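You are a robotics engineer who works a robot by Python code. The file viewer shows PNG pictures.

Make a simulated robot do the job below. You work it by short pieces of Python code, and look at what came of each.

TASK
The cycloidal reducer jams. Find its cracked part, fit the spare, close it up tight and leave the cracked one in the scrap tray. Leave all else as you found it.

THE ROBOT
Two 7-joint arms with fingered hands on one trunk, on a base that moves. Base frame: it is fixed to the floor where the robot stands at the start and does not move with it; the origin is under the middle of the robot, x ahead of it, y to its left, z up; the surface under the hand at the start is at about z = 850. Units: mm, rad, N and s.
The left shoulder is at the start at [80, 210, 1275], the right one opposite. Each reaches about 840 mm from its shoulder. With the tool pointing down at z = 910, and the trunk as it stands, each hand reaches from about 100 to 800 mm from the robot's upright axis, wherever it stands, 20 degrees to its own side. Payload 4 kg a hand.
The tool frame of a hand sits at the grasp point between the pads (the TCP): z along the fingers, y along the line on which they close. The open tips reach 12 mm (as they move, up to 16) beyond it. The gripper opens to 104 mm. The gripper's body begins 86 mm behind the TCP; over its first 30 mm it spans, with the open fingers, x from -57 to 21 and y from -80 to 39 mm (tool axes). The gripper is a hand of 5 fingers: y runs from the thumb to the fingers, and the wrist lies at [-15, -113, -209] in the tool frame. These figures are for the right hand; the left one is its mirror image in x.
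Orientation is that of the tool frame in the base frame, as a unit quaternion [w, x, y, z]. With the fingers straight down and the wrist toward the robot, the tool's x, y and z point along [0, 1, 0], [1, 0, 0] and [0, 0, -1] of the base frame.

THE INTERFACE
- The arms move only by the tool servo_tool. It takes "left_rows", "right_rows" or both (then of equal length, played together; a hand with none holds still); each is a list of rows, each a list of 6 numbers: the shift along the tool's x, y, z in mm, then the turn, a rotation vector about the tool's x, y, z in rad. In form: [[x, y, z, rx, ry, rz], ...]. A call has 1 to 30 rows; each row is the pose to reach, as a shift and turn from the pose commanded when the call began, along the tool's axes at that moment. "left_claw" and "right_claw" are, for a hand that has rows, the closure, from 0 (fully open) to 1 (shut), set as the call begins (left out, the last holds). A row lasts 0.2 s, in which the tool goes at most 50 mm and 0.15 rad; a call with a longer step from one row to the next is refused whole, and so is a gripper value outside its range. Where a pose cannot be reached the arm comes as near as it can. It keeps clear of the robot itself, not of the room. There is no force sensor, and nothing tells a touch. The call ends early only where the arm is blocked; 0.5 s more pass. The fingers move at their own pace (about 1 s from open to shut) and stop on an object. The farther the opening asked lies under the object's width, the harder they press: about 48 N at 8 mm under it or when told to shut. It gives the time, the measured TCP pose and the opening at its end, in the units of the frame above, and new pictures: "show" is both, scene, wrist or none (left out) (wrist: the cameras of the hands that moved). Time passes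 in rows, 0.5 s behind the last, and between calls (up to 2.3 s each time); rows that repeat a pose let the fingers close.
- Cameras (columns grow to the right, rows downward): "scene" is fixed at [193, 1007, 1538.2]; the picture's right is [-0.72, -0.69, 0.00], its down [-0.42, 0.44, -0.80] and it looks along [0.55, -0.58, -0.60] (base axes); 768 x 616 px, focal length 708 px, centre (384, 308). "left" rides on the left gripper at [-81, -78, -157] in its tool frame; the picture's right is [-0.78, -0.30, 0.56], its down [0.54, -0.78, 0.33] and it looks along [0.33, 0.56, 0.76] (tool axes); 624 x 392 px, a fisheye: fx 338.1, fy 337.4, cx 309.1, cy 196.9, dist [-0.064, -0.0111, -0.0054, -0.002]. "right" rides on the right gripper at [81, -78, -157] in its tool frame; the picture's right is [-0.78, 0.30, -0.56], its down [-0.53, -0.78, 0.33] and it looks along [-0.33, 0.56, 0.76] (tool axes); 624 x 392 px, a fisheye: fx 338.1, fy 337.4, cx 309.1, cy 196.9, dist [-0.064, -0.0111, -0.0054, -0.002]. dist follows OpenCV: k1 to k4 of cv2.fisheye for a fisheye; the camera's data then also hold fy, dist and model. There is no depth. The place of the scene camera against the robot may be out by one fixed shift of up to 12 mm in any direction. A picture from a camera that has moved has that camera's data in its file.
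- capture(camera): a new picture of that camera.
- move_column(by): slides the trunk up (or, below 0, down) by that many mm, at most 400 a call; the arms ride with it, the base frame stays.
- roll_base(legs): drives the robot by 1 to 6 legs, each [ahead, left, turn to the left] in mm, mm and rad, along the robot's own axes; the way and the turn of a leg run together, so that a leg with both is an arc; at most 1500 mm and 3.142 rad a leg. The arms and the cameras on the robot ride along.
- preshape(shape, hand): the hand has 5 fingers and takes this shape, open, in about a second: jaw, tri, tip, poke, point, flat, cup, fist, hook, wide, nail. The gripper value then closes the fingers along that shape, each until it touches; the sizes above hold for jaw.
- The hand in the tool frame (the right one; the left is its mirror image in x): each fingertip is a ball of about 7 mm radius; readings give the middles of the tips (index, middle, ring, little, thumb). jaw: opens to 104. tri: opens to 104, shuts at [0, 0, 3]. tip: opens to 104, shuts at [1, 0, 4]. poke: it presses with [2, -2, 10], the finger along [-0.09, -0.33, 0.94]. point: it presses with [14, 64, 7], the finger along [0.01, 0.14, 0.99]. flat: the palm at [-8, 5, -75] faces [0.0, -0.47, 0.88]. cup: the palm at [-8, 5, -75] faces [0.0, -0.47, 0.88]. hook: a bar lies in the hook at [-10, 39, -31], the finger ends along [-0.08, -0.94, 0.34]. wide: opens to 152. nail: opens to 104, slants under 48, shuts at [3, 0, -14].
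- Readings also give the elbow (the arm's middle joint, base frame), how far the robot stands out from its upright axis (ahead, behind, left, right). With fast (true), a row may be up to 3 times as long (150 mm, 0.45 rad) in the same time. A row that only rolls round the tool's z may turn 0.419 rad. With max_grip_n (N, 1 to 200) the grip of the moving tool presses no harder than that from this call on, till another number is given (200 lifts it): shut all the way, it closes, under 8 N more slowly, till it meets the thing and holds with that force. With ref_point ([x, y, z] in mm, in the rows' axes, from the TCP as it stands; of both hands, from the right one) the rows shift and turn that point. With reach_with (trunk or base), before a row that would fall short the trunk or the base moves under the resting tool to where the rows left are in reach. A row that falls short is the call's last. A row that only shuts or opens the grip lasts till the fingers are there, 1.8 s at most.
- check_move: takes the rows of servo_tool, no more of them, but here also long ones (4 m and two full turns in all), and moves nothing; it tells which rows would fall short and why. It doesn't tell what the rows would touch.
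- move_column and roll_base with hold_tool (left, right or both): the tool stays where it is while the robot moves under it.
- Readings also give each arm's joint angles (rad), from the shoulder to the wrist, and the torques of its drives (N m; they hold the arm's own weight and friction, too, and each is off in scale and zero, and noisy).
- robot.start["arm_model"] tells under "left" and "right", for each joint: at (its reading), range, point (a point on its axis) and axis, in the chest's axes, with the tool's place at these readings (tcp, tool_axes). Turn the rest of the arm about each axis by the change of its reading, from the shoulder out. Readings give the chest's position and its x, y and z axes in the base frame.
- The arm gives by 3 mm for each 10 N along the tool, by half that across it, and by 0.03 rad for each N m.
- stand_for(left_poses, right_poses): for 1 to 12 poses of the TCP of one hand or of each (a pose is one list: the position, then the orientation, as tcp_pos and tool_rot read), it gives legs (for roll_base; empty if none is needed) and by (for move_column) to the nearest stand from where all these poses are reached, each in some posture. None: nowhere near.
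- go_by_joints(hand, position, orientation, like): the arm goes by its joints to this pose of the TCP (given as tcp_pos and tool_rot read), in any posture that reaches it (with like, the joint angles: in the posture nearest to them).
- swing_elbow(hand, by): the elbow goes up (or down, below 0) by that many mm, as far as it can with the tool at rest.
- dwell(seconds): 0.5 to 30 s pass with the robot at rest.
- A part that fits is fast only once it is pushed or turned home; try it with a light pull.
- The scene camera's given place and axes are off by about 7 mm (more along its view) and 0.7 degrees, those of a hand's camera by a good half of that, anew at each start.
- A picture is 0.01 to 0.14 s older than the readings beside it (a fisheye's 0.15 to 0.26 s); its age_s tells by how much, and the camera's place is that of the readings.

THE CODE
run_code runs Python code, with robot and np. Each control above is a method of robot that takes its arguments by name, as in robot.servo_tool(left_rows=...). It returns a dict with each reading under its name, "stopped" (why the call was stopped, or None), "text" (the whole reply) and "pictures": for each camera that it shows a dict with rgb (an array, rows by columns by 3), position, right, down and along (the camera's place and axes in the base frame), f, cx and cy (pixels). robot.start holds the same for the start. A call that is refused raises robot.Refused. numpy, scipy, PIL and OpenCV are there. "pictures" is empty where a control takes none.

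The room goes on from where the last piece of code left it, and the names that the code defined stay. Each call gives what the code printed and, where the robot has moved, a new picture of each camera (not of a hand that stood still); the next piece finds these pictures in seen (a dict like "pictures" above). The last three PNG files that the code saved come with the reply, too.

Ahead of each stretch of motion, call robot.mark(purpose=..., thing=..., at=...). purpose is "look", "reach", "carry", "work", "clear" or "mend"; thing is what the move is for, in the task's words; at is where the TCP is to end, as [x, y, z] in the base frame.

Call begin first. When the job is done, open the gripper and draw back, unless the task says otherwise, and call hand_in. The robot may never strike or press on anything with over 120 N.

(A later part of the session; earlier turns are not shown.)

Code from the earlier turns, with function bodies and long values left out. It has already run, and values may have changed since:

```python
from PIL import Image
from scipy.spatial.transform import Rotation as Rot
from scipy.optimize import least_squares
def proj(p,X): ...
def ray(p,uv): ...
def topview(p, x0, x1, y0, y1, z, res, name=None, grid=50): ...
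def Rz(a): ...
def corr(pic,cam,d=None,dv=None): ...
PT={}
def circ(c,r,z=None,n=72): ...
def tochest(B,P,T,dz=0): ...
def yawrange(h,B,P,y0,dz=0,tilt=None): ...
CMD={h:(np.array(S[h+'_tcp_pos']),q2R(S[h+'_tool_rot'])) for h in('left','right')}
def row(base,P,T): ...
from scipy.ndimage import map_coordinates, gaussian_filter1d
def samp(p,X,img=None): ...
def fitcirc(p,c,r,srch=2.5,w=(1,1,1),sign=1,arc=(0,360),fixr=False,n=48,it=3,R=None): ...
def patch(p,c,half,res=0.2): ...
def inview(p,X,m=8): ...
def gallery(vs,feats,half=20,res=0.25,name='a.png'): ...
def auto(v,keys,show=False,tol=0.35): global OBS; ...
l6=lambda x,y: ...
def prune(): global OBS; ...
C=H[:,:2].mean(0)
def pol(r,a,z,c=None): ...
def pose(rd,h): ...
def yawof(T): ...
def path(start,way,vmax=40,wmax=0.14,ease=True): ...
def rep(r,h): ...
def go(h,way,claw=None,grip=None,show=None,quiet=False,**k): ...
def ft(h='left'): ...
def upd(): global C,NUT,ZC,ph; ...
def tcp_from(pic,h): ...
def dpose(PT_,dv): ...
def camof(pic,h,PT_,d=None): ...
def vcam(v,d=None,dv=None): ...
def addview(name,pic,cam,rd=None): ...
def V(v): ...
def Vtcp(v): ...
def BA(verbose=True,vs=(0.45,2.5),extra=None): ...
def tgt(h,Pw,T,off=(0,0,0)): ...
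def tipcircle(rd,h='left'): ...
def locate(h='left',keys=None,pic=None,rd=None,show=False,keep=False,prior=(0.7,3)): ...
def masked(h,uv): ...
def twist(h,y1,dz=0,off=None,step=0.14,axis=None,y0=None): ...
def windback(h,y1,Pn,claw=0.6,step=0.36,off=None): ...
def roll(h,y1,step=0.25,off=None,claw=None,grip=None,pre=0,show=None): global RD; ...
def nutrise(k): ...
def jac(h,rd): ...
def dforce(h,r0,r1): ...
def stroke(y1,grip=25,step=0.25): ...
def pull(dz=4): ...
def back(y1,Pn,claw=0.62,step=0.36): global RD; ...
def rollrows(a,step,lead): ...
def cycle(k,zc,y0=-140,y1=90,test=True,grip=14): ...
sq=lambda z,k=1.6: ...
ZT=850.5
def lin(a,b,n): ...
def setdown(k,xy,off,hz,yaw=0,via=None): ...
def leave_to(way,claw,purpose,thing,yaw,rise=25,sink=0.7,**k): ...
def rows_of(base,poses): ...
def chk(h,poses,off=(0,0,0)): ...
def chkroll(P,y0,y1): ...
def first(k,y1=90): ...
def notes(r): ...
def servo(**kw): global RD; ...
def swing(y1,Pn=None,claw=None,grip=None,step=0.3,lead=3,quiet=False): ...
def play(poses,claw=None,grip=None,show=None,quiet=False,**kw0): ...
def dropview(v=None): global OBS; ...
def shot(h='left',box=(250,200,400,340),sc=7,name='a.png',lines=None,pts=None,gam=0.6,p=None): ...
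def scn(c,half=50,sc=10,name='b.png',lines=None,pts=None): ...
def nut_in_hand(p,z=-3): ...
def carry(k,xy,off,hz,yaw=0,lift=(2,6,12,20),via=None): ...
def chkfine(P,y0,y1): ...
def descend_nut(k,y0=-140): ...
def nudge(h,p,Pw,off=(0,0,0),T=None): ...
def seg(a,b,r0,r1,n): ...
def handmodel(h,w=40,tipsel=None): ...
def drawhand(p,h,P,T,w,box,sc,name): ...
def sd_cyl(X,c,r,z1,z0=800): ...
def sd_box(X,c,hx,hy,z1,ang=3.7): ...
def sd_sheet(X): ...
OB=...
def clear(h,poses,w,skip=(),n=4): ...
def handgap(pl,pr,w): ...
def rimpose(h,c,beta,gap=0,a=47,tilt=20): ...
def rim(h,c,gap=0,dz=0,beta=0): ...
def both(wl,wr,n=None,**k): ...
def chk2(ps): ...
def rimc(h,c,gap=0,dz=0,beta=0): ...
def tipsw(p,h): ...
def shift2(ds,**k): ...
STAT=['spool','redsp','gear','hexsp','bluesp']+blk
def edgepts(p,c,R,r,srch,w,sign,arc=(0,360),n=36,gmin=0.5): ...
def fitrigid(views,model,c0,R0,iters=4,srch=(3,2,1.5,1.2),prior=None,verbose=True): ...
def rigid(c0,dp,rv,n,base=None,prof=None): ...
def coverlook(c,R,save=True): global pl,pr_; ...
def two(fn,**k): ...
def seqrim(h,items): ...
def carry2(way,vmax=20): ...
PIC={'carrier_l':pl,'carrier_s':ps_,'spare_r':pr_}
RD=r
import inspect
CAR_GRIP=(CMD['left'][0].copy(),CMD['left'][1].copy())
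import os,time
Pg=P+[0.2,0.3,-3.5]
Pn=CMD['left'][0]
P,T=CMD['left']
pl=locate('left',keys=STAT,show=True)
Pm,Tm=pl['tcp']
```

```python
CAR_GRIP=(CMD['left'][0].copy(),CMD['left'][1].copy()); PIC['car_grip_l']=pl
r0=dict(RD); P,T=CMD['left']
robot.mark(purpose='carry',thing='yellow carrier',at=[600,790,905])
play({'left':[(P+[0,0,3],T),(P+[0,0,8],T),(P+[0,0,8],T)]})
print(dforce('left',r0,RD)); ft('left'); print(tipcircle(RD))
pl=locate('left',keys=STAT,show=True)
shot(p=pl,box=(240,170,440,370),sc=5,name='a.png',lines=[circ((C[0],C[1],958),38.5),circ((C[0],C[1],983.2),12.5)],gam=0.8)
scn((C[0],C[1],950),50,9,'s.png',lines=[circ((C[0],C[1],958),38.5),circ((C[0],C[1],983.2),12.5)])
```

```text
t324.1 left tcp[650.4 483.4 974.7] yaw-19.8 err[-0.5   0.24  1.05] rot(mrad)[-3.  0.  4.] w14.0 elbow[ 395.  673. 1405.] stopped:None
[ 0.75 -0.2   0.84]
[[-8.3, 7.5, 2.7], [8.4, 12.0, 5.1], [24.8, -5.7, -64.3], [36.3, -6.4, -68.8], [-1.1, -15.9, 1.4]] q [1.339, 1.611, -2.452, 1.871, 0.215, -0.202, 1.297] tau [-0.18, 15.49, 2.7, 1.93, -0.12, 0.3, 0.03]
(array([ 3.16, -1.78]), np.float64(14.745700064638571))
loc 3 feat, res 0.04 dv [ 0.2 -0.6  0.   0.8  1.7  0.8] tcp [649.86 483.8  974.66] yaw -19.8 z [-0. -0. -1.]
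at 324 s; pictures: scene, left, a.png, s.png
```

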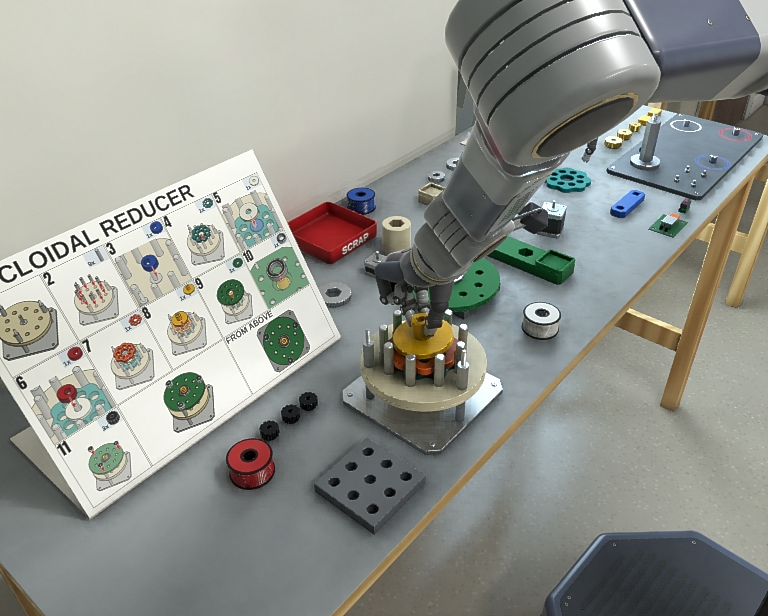

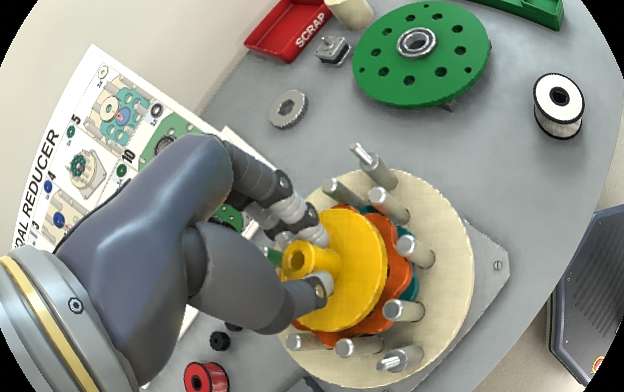

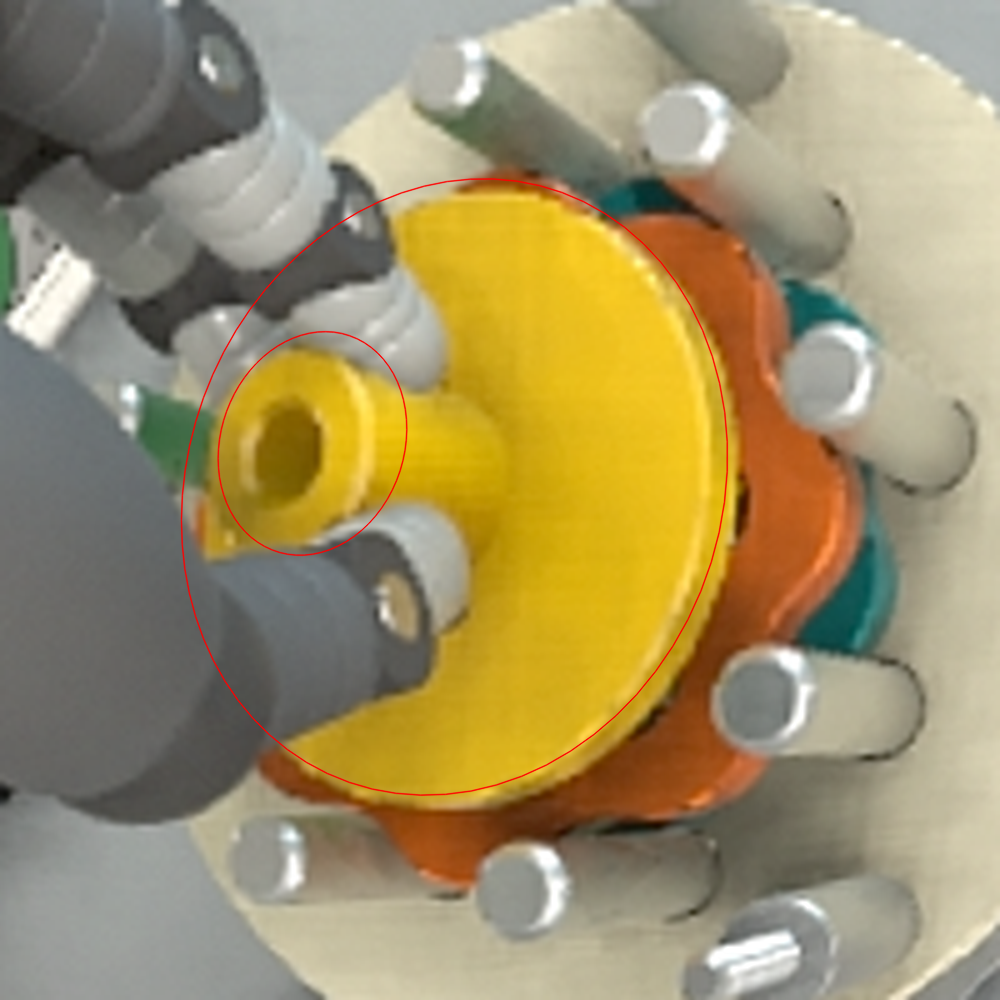

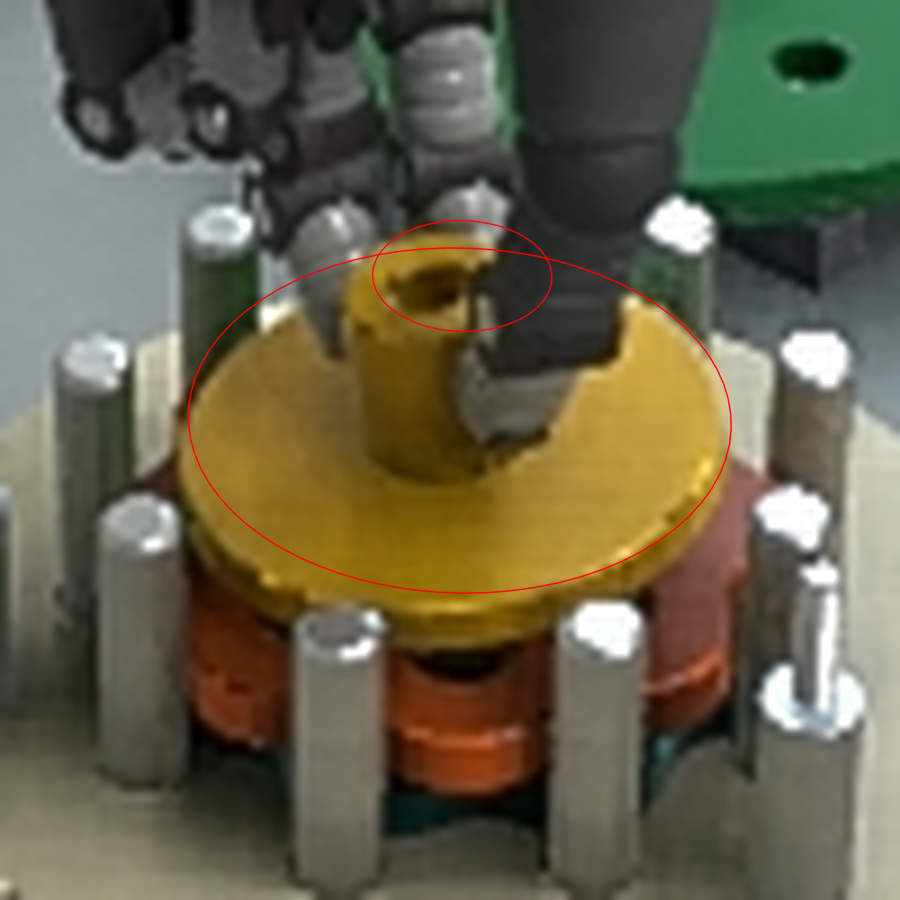

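```python
def sil_cyl(p,c,R,r,h,n=72):
    """outline points of a cylinder (top centre c, height h below), with outward normals; returns part coords"""
    a=np.linspace(0,2*np.pi,n,endpoint=False); U=np.c_[np.cos(a),np.sin(a),0*a]
    o=R.T@(np.array(p['position'])-c)
    near=(U@o-r)>0
    return a,np.c_[U[:,:2]*r,np.where(near,-h,0)],U,near
def fitpart(views,model,c0,R0,srch=(4,3,2,1.5,1.2),verbose=True,draw=None,prior=None,fs=0.3):
    """model: dicts with z (top), r, h (0: plain circle), w, sign, optional c (xy), arcs per view"""
    c=np.array(c0,float); R=R0.copy()
    for s in srch:
        ob=[]
        for vi,p in enumerate(views):
            for m in model:
                if vi not in m.get('views',range(9)): continue
                mc=np.r_[m.get('c',(0,0)),m['z']]
                a,X,U,near=sil_cyl(p,c+R@mc,R,m['r'],m.get('h',0),n=int(np.clip(m['r']*3,24,100)))
                rs=np.arange(-s,s+1e-6,0.1); Xw=c+((mc+X)[:,None,:]+U[:,None,:]*rs[None,:,None])@R.T
                img=p['rgb'].astype(float)@np.array(m['w'],float)
                v=samp(p,Xw.reshape(-1,3),img).reshape(len(a),-1); g=m['sign']*gaussian_filter1d(v,4,axis=1,order=1,mode='nearest')
                gm=g.max(1); ww=np.clip(g-0.5*gm[:,None],0,None); re=(ww*rs).sum(1)/(ww.sum(1)+1e-9)
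                ok=gm>m.get('gmin',0.8)
                if m.get('side')=='far': ok&=~near
                if m.get('side')=='near': ok&=near
                Xe=c+(mc+X+U*re[:,None])@R.T; uv=proj(p,Xe)
                if 'mask' in p: ok&=~np.array([p['mask'](u) for u in uv])
                if ok.any(): ob.append((vi,np.array(p['position']),ray(p,uv[ok]),mc+np.c_[0*a,0*a,X[:,2]][ok],m['r'],uv[ok]))
        def res(x):
            R2=Rot.from_rotvec(x[3:]/100).as_matrix()@R; c2=c+x[:3]; out=[]
            for vi,o,d,mc,r,_ in ob:
                cc=c2+mc@R2.T; nn=R2[:,2]; t=((cc-o)@nn)/(d@nn); e=np.linalg.norm(o+d*t[:,None]-cc,axis=1)-r
                out.append(e*(0.5 if views[vi].get('model')!='fisheye' else 1))
            out.append(x*0.02)
            if prior: out.append(prior(c2,R2))
            return np.concatenate(out)
        so=least_squares(res,np.zeros(6),loss='cauchy',f_scale=fs)
        c=c+so.x[:3]; R=Rot.from_rotvec(so.x[3:]/100).as_matrix()@R
    if verbose: print('part',c.round(2),'yaw %.2f'%np.degrees(np.arctan2(R[1,0],R[0,0])),'tilt(deg) nx,ny',np.degrees(R[:2,2]).round(2),'res %.2f n %d'%(np.median(np.abs(so.fun)),len(so.fun)))
    fitpart.ob=ob
    return c,R
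def cl(c,R,r,z,xy=(0,0)): return c+(circ((xy[0],xy[1],z),r))@R.T
YW=(0,1,-1)
CARM=[dict(z=0,r=38.5,h=8,w=YW,sign=-1,gmin=1.2),dict(z=25.2,r=5.6,w=(1,1,0),sign=1,gmin=1.5)]
ps=corr(robot.capture(camera='scene')['pictures']['scene'],'scene')
c0,R0=fitpart([PIC['car_grip_l'],PIC['car_grip_s']],CARM,(C[0],C[1],950),np.eye(3))
R1=Rot.from_rotvec([-0.1,0,0]).as_matrix()
c1,R1=fitpart([pl,ps],CARM,(C[0],C[1]+1,957),R1)
def carl(c,R): return [cl(c,R,38.5,0),cl(c,R,38.5,-8),cl(c,R,12,25.2),cl(c,R,5.6,25.2),cl(c,R,12,0)]
shot(p=pl,box=(240,170,440,370),sc=5,name='a.png',lines=carl(c1,R1),gam=0.8)
scn((C[0],C[1],950),50,9,'s.png',lines=carl(c1,R1))
Pm,Tm=pl['tcp']; print('in tool',Tm.T@(c1-Pm),Tm.T@R1[:,2])
```

```text
part [647.99 484.61 949.73] yaw -0.01 tilt(deg) nx,ny [ 0.19 -0.32] res 0.10 n 142
part [648.4  486.17 956.27] yaw -0.34 tilt(deg) nx,ny [5.29 3.81] res 0.09 n 168
in tool [ 1.76 -2.17 18.38] [ 0.09  0.06 -0.99]
at 324 s; pictures: a.png, s.png
```

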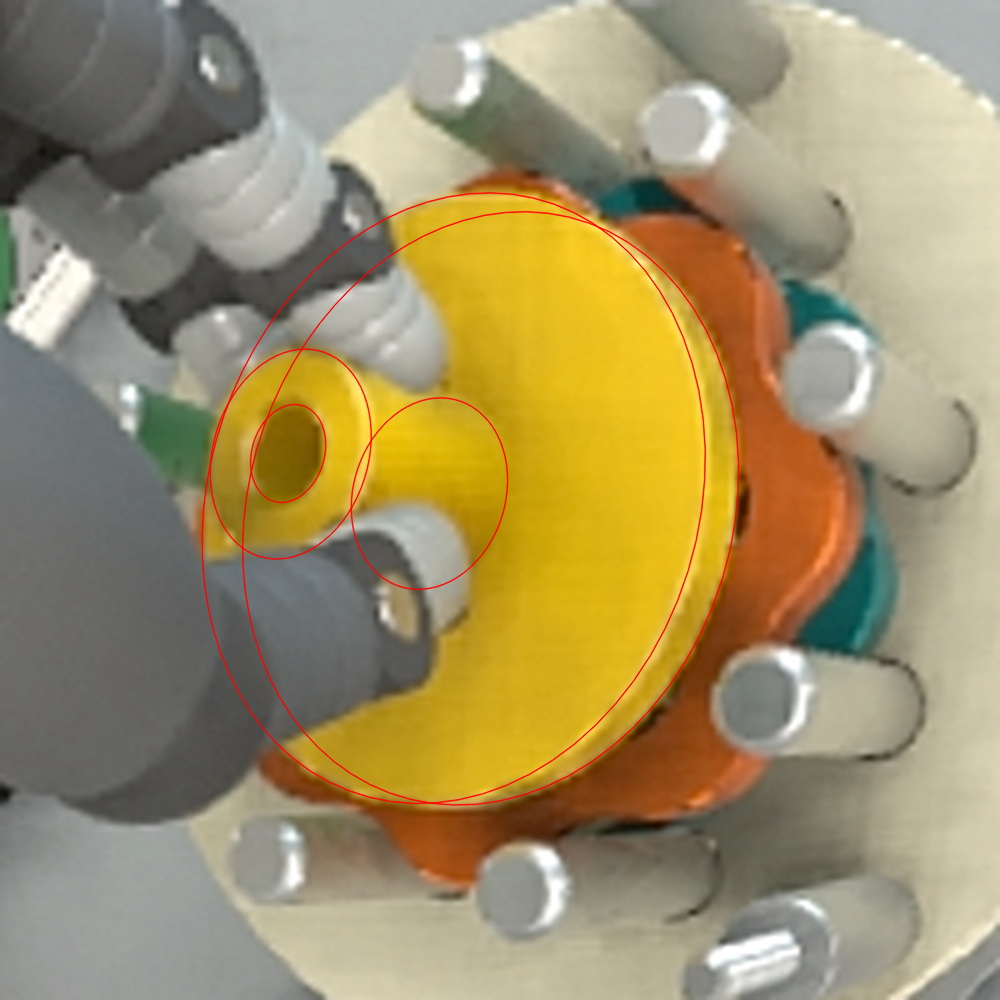

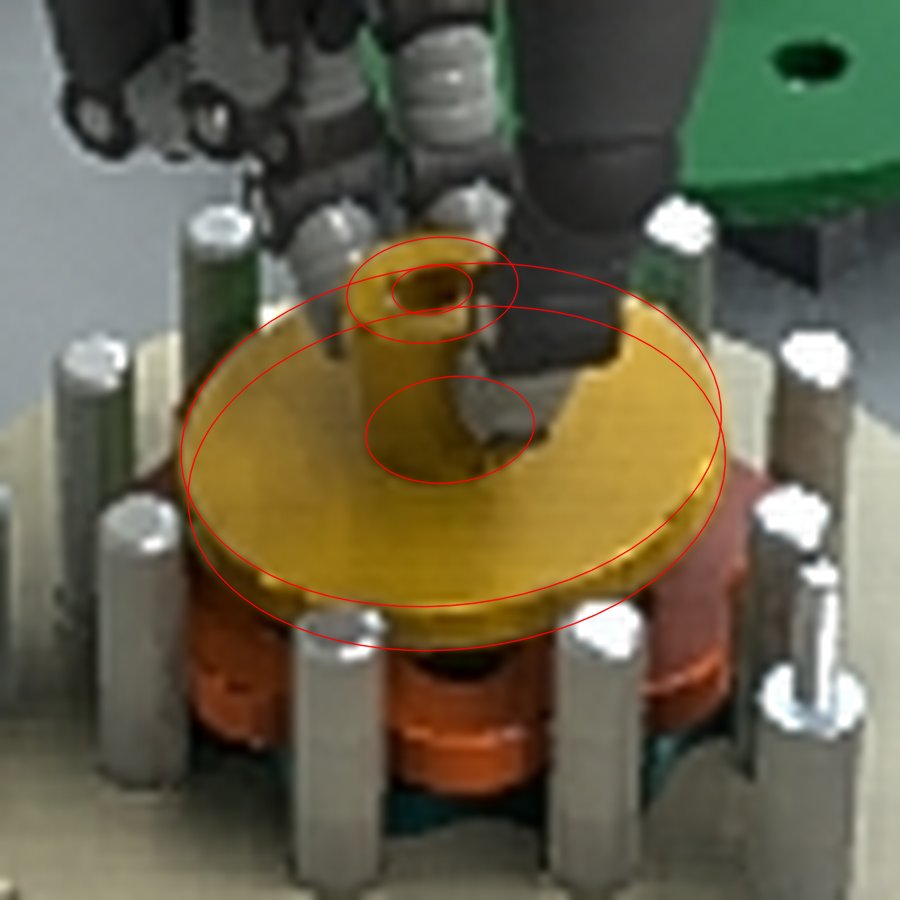

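```python
def align(n):  # least rotation that takes n to +z
    n=n/np.linalg.norm(n); v=np.cross(n,[0,0,1]); s=np.linalg.norm(v)
    return Rot.from_rotvec(v/max(s,1e-9)*np.arctan2(s,n[2])).as_matrix()
def movepart(h,c,R,ct,yaw=0,level=True,base=None):
    """command that takes the held part from (c,R) to centre ct, level, turned by yaw"""
    Pc,Tc=base or CMD[h]; A=Rz(yaw)@(align(R[:,2]) if level else np.eye(3))
    return (np.array(ct,float)+A@(Pc-c),A@Tc)
tg=movepart('left',c1,R1,(C[0],C[1],966))
print(tg[0],CMD['left'][0])
poses=path(CMD['left'],[tg],vmax=4,wmax=0.04,ease=False)
play({'left':poses+[poses[-1]]})
ft('left'); print(tipcircle(RD))
pl=locate('left',keys=STAT,show=True); ps=corr(robot.capture(camera='scene')['pictures']['scene'],'scene')
c2,R2=fitpart([pl,ps],CARM,(C[0],C[1],966),np.eye(3))
Pm,Tm=pl['tcp']; print('in tool',Tm.T@(c2-Pm),Tm.T@R2[:,2])
shot(p=pl,box=(240,170,440,370),sc=5,name='a.png',lines=carl(c2,R2),gam=0.8)
scn((C[0],C[1],950),50,9,'s.png',lines=carl(c2,R2))
```

```text
[649.11 480.25 983.3 ] [650.9  483.16 973.65]
t325.2 left tcp[649.8 480.3 984.5] yaw-20.0 err[0.69 0.05 1.2 ] rot(mrad)[-1.  2.  3.] w13.1 elbow[ 365.  680. 1379.] stopped:None
[[-8.3, 7.5, 2.7], [8.4, 12.0, 5.1], [25.9, -3.7, -64.9], [37.7, -4.6, -69.9], [-1.1, -15.9, 1.4]] q [1.449, 1.534, -2.403, 1.957, 0.086, -0.34, 1.239] tau [-0.42, 15.05, 2.97, 2.78, -0.19, 0.37, 0.11]
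(array([ 3.16, -1.78]), np.float64(14.745700064638571))
loc 2 feat, res 0.15 dv [ 0.1 -1.6  0.1  3.2  0.2 -0.8] tcp [648.37 480.94 984.28] yaw -19.9 z [ 0.09  0.07 -0.99]
part [648.05 484.72 965.39] yaw -0.01 tilt(deg) nx,ny [2.12 0.15] res 0.08 n 186
in tool [ 1.69 -2.72 19.  ] [ 0.11  0.09 -0.99]
at 325 s; pictures: scene, left, a.png, s.png
```

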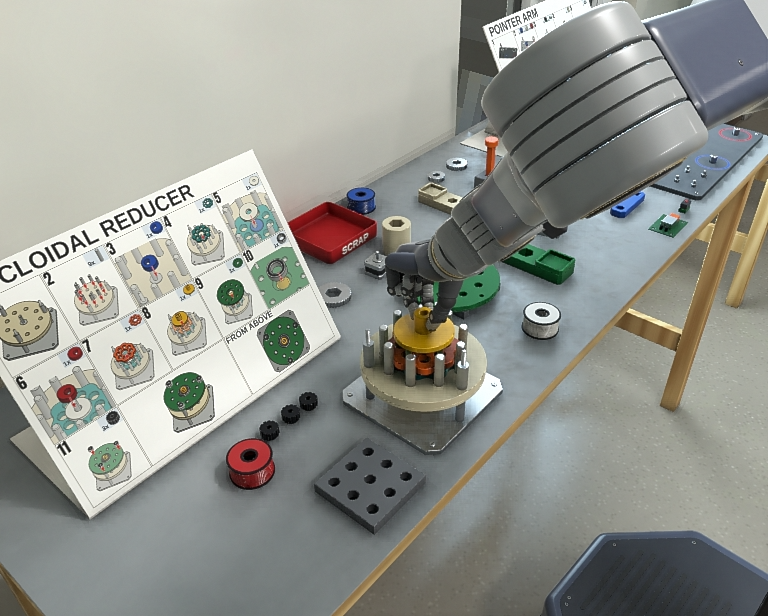

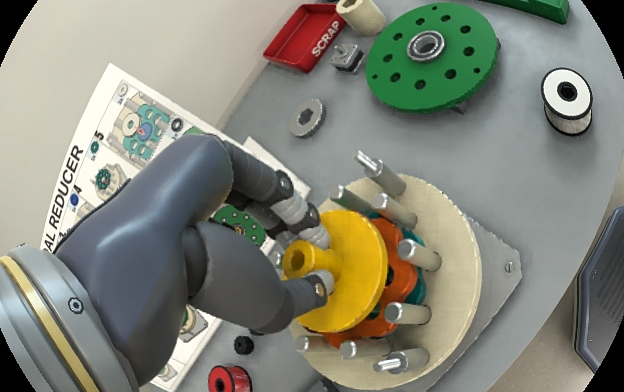

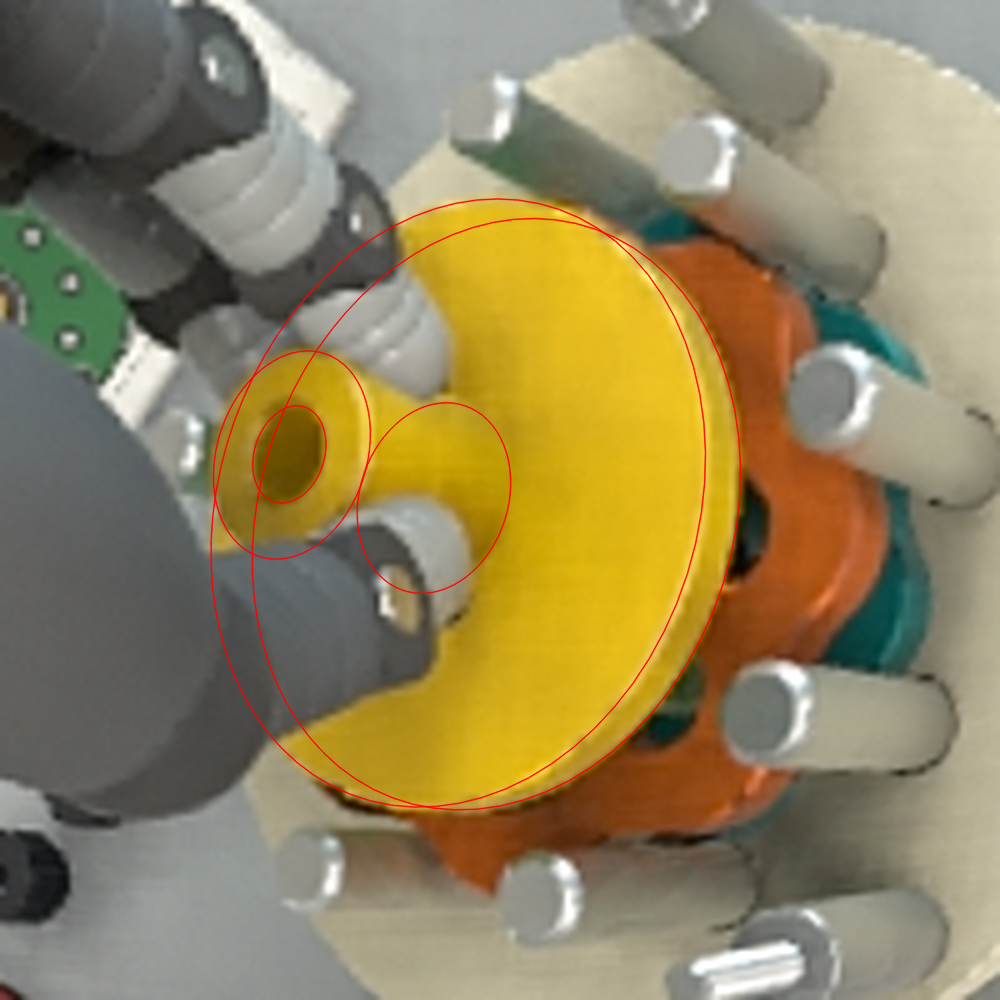

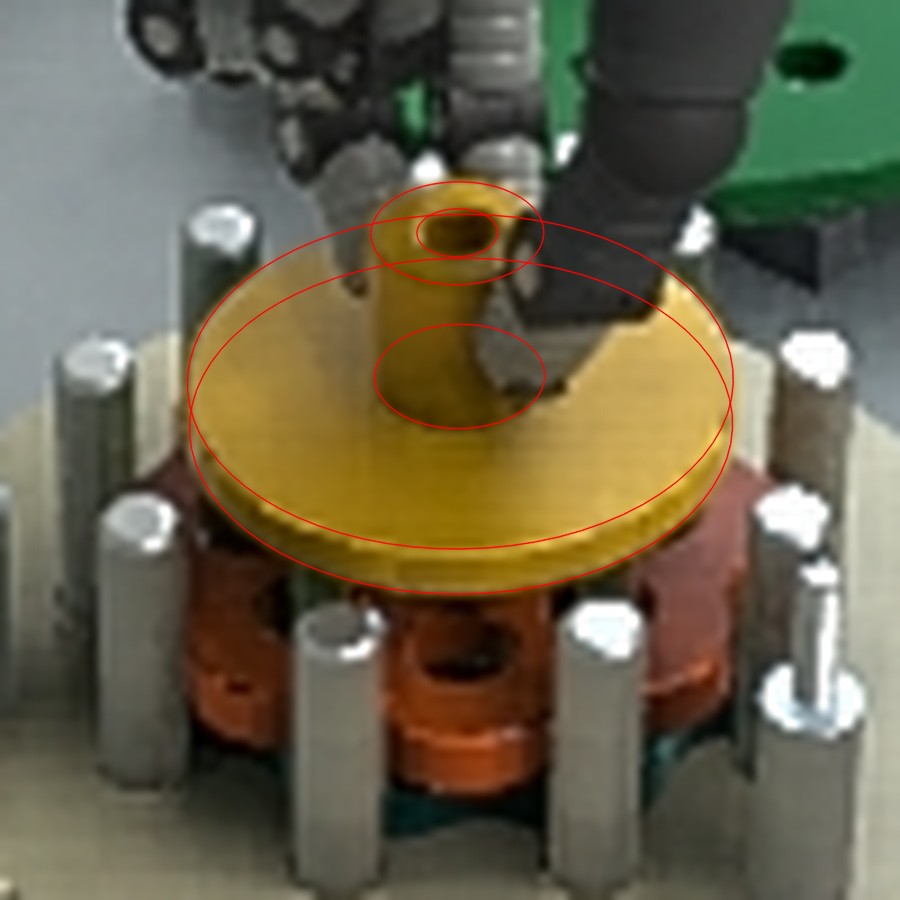

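```python
PIC['car_lift_l']=pl; PIC['car_lift_s']=ps
CPK=np.array([585.,775.])
up=movepart('left',c2,R2,(C[0],C[1],975))
way=[up,(up[0]+[0,0,28],up[1]),(up[0]+[-12,60,33],up[1]),(np.r_[up[0][:2]+(CPK-C[:2])*0.93,up[0][2]+5],up[1]),(np.r_[up[0][:2]+CPK-C[:2],up[0][2]-40],up[1]),(np.r_[up[0][:2]+CPK-C[:2],up[0][2]-75],up[1])]
poses=path(CMD['left'],way,vmax=32)
print(len(poses),chk('left',poses))
print(clear('left',poses,14,skip=('nutA','nutB','nutC','cover','hub')))
topview(ps,480,900,540,920,ZT,0.45,'a.png')
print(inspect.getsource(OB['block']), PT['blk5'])
```

```text
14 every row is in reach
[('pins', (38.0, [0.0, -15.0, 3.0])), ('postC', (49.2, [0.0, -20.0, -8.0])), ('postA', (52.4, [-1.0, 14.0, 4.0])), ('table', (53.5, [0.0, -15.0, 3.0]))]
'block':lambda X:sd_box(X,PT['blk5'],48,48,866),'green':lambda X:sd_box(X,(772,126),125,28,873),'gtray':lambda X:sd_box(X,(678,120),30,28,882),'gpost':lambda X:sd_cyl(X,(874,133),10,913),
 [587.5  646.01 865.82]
at 325 s; pictures: scene, a.png
```

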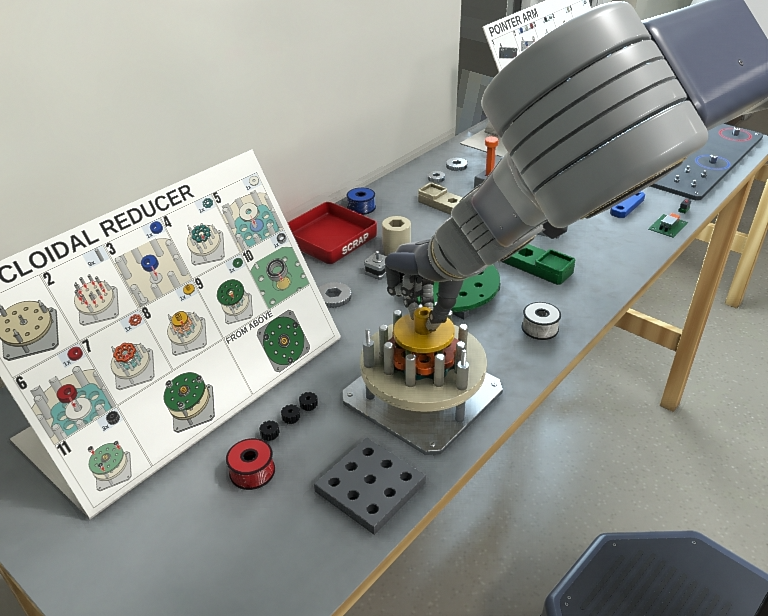

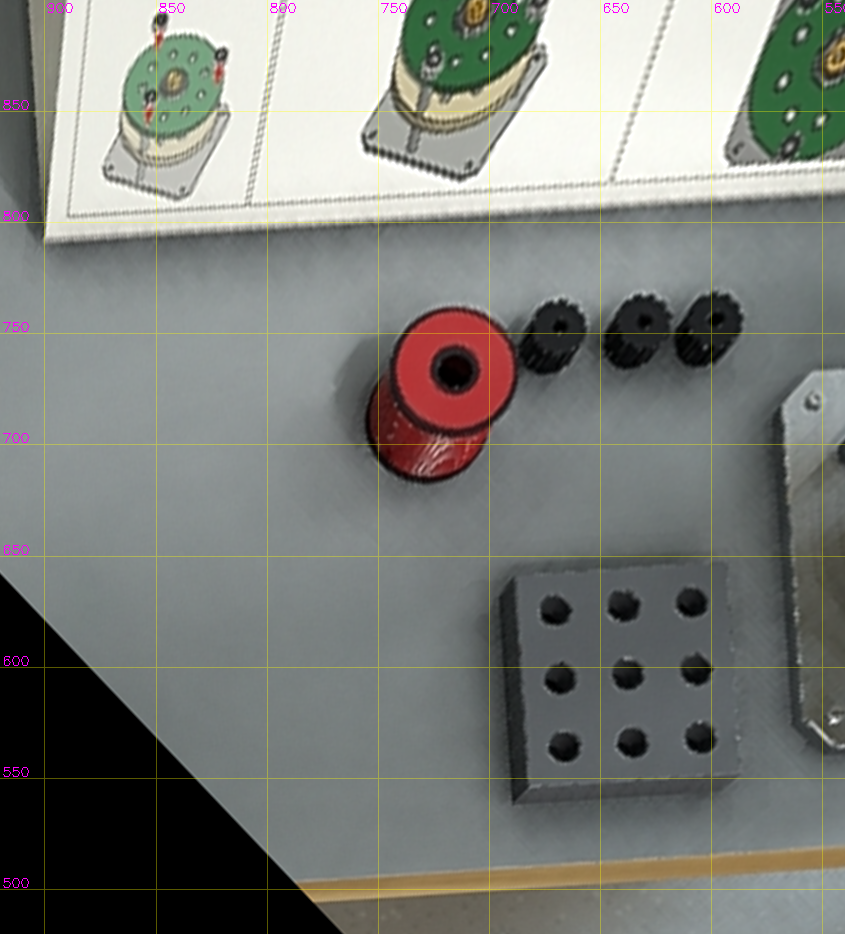

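```python
CPK=np.array([592.,772.])
way=[up,(up[0]+[0,0,28],up[1]),(up[0]+[-12,60,33],up[1]),(np.r_[up[0][:2]+(CPK-C[:2])*0.93,up[0][2]+5],up[1]),(np.r_[up[0][:2]+CPK-C[:2],up[0][2]-40],up[1]),(np.r_[up[0][:2]+CPK-C[:2],up[0][2]-78],up[1])]
poses=path(CMD['left'],way,vmax=32)
poses=[(CMD['left'][0]+(up[0]-CMD['left'][0])*0.7,up[1])]+poses
robot.mark(purpose='carry',thing='yellow carrier',at=list(way[-1][0]-[0,0,14]))
play({'left':poses+[poses[-1]]})
ft('left'); print(tipcircle(RD))
pl=locate('left',keys=STAT,show=True); ps=corr(robot.capture(camera='scene')['pictures']['scene'],'scene')
Pm,Tm=pl['tcp']
c3,R3=fitpart([pl,ps],CARM,Pm+Tm@[1.5,-3,20],np.eye(3))
print('in tool',Tm.T@(c3-Pm),Tm.T@R3[:,2])
shot(p=pl,box=(240,170,440,370),sc=5,name='a.png',lines=carl(c3,R3),gam=0.8)
scn(c3-[0,0,10],55,8,'s.png',lines=carl(c3,R3))
```

```text
t329.5 left tcp[592.4 768.4 917.5] yaw-20.5 err[-0.    0.92  2.57] rot(mrad)[-2.  3. -4.] w12.4 elbow[ 303.  674. 1333.] stopped:None
[[-9.1, 8.3, 2.7], [8.4, 12.0, 5.1], [25.9, -3.7, -64.9], [37.7, -4.6, -69.9], [-1.1, -15.9, 1.4]] q [1.641, 1.375, -2.424, 0.942, -0.012, 0.684, 1.07] tau [-0.08, 21.56, 2.74, -0.57, 0.88, 0.4, 0.04]
(array([ 2.1 , -1.42]), np.float64(14.82762189724833))
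loc 10 feat, res 0.1 dv [-0.5 -0.7  0.7  3.  -0.6 -1.2] tcp [591.62 768.24 916.69] yaw -20.4 z [ 0.12  0.07 -0.99]
part [592.06 772.84 897.73] yaw -0.02 tilt(deg) nx,ny [-0.32 -1.6 ] res 0.08 n 178
in tool [ 2.45 -2.94 19.13] [ 0.08  0.1  -0.99]
at 329 s; pictures: scene, left, a.png, s.png
```

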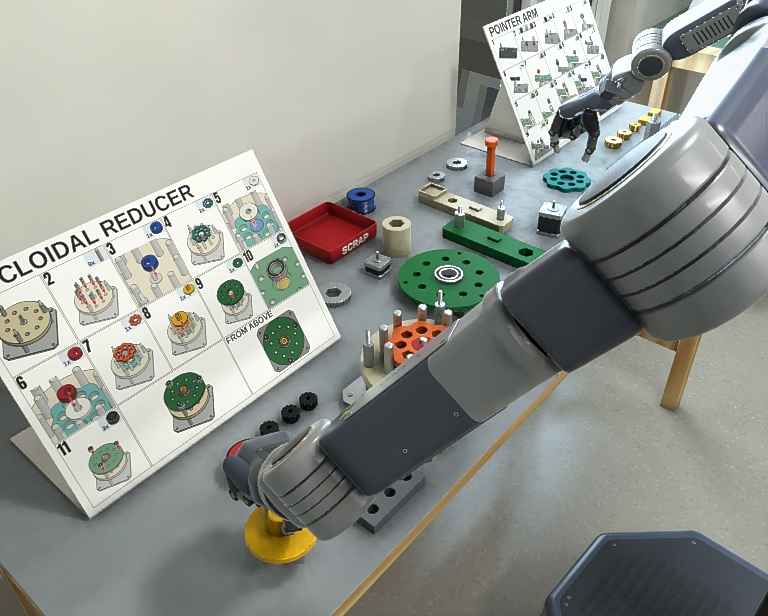

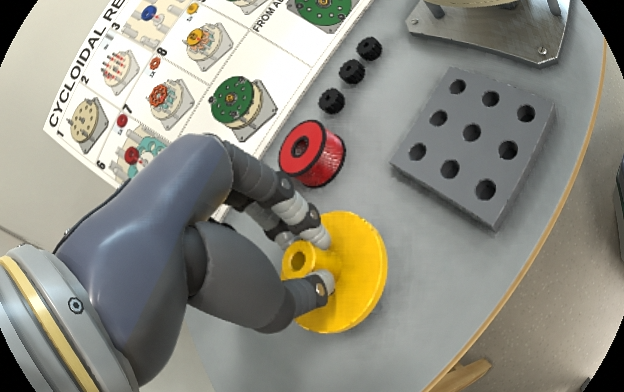

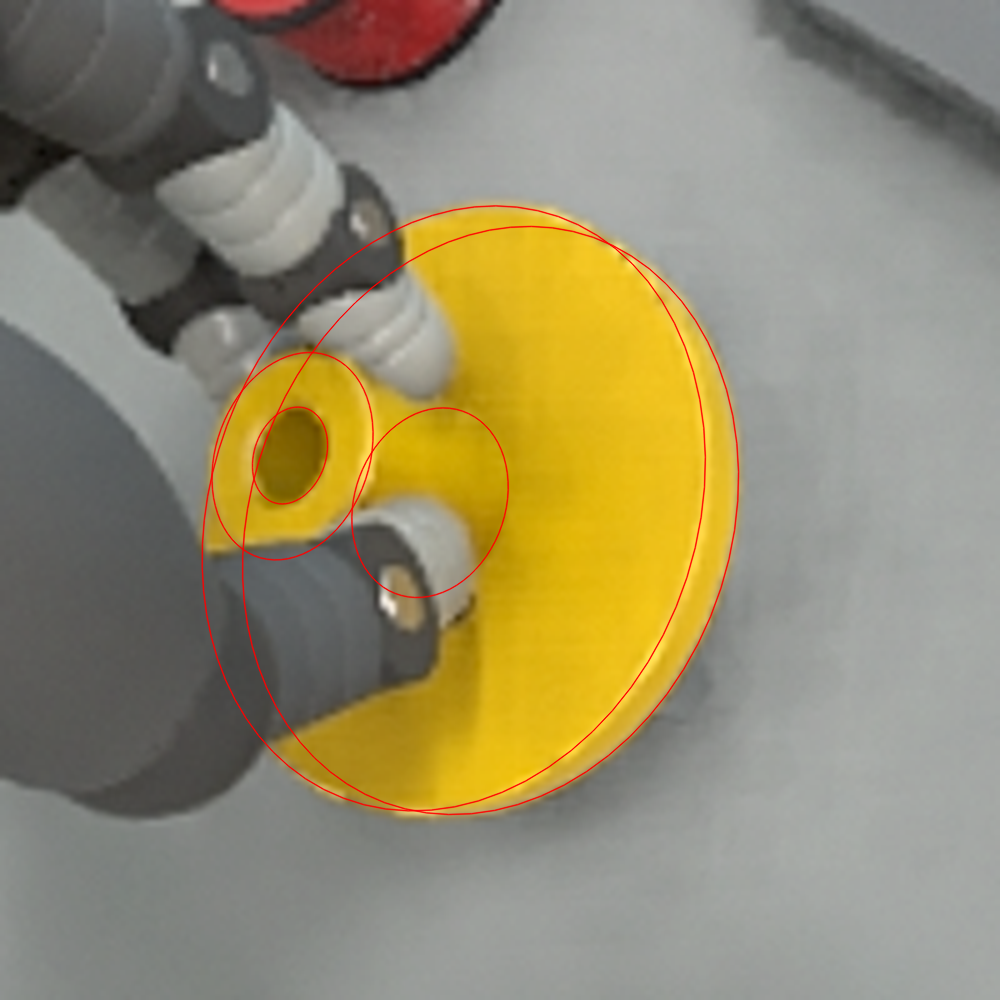

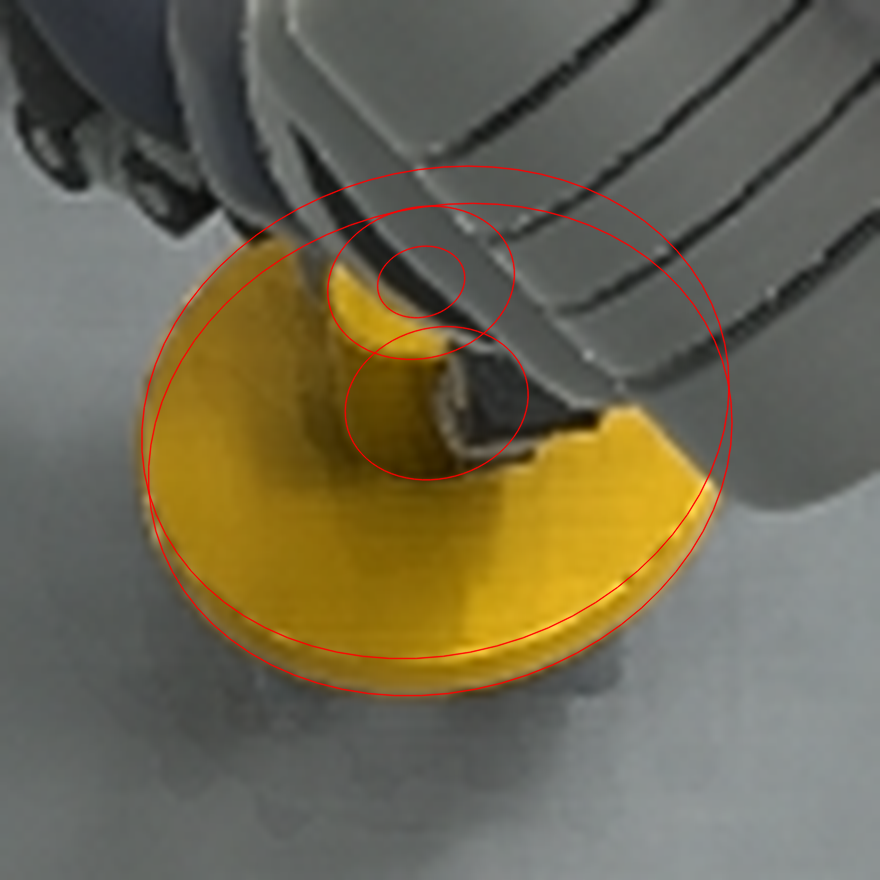

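```python
PIC['car_hover_l']=pl
tg=movepart('left',c3,R3,(c3[0],c3[1],880.0))
P0=CMD['left'][0]
play({'left':[(P0+(tg[0]-P0)*0.45,tg[1]),(P0+(tg[0]-P0)*0.75,tg[1]),(P0+(tg[0]-P0)*0.9,tg[1]),tg]})
pl=locate('left',keys=STAT,show=True); ps=corr(robot.capture(camera='scene')['pictures']['scene'],'scene')
Pm,Tm=pl['tcp']
c4,R4=fitpart([pl,ps],CARM,Pm+Tm@[2.4,-3,18],np.eye(3))
print('in tool',Tm.T@(c4-Pm),Tm.T@R4[:,2]); ft('left')
shot(p=pl,box=(240,170,440,370),sc=5,name='a.png',lines=carl(c4,R4),gam=0.8)
scn((C[0],C[1],940),60,8,'s.png')
```

```text
t330.5 left tcp[591.8 768.3 900.5] yaw-20.2 err[-0.7   0.33  3.17] rot(mrad)[ 1. -0. -1.] w12.3 elbow[ 306.  670. 1313.] stopped:None
loc 10 feat, res 0.16 dv [-0.2 -0.9 -0.6 -0.4 -1.5  0.7] tcp [590.85 768.35 900.99] yaw -20.2 z [ 0.12  0.04 -0.99]
part [591.22 772.64 882.23] yaw -0.02 tilt(deg) nx,ny [0.1  0.18] res 0.06 n 160
in tool [ 2.63 -3.04 18.82] [ 0.08  0.1  -0.99]
[[-9.2, 6.9, 2.6], [8.4, 12.0, 5.1], [25.9, -3.7, -64.9], [37.7, -4.6, -69.9], [-0.1, -15.3, 2.0]] q [1.634, 1.311, -2.384, 0.857, -0.073, 0.735, 1.094] tau [-0.71, 18.46, 2.08, -0.63, 0.53, 0.28, -0.04]
at 331 s; pictures: scene, left, a.png, s.png
```

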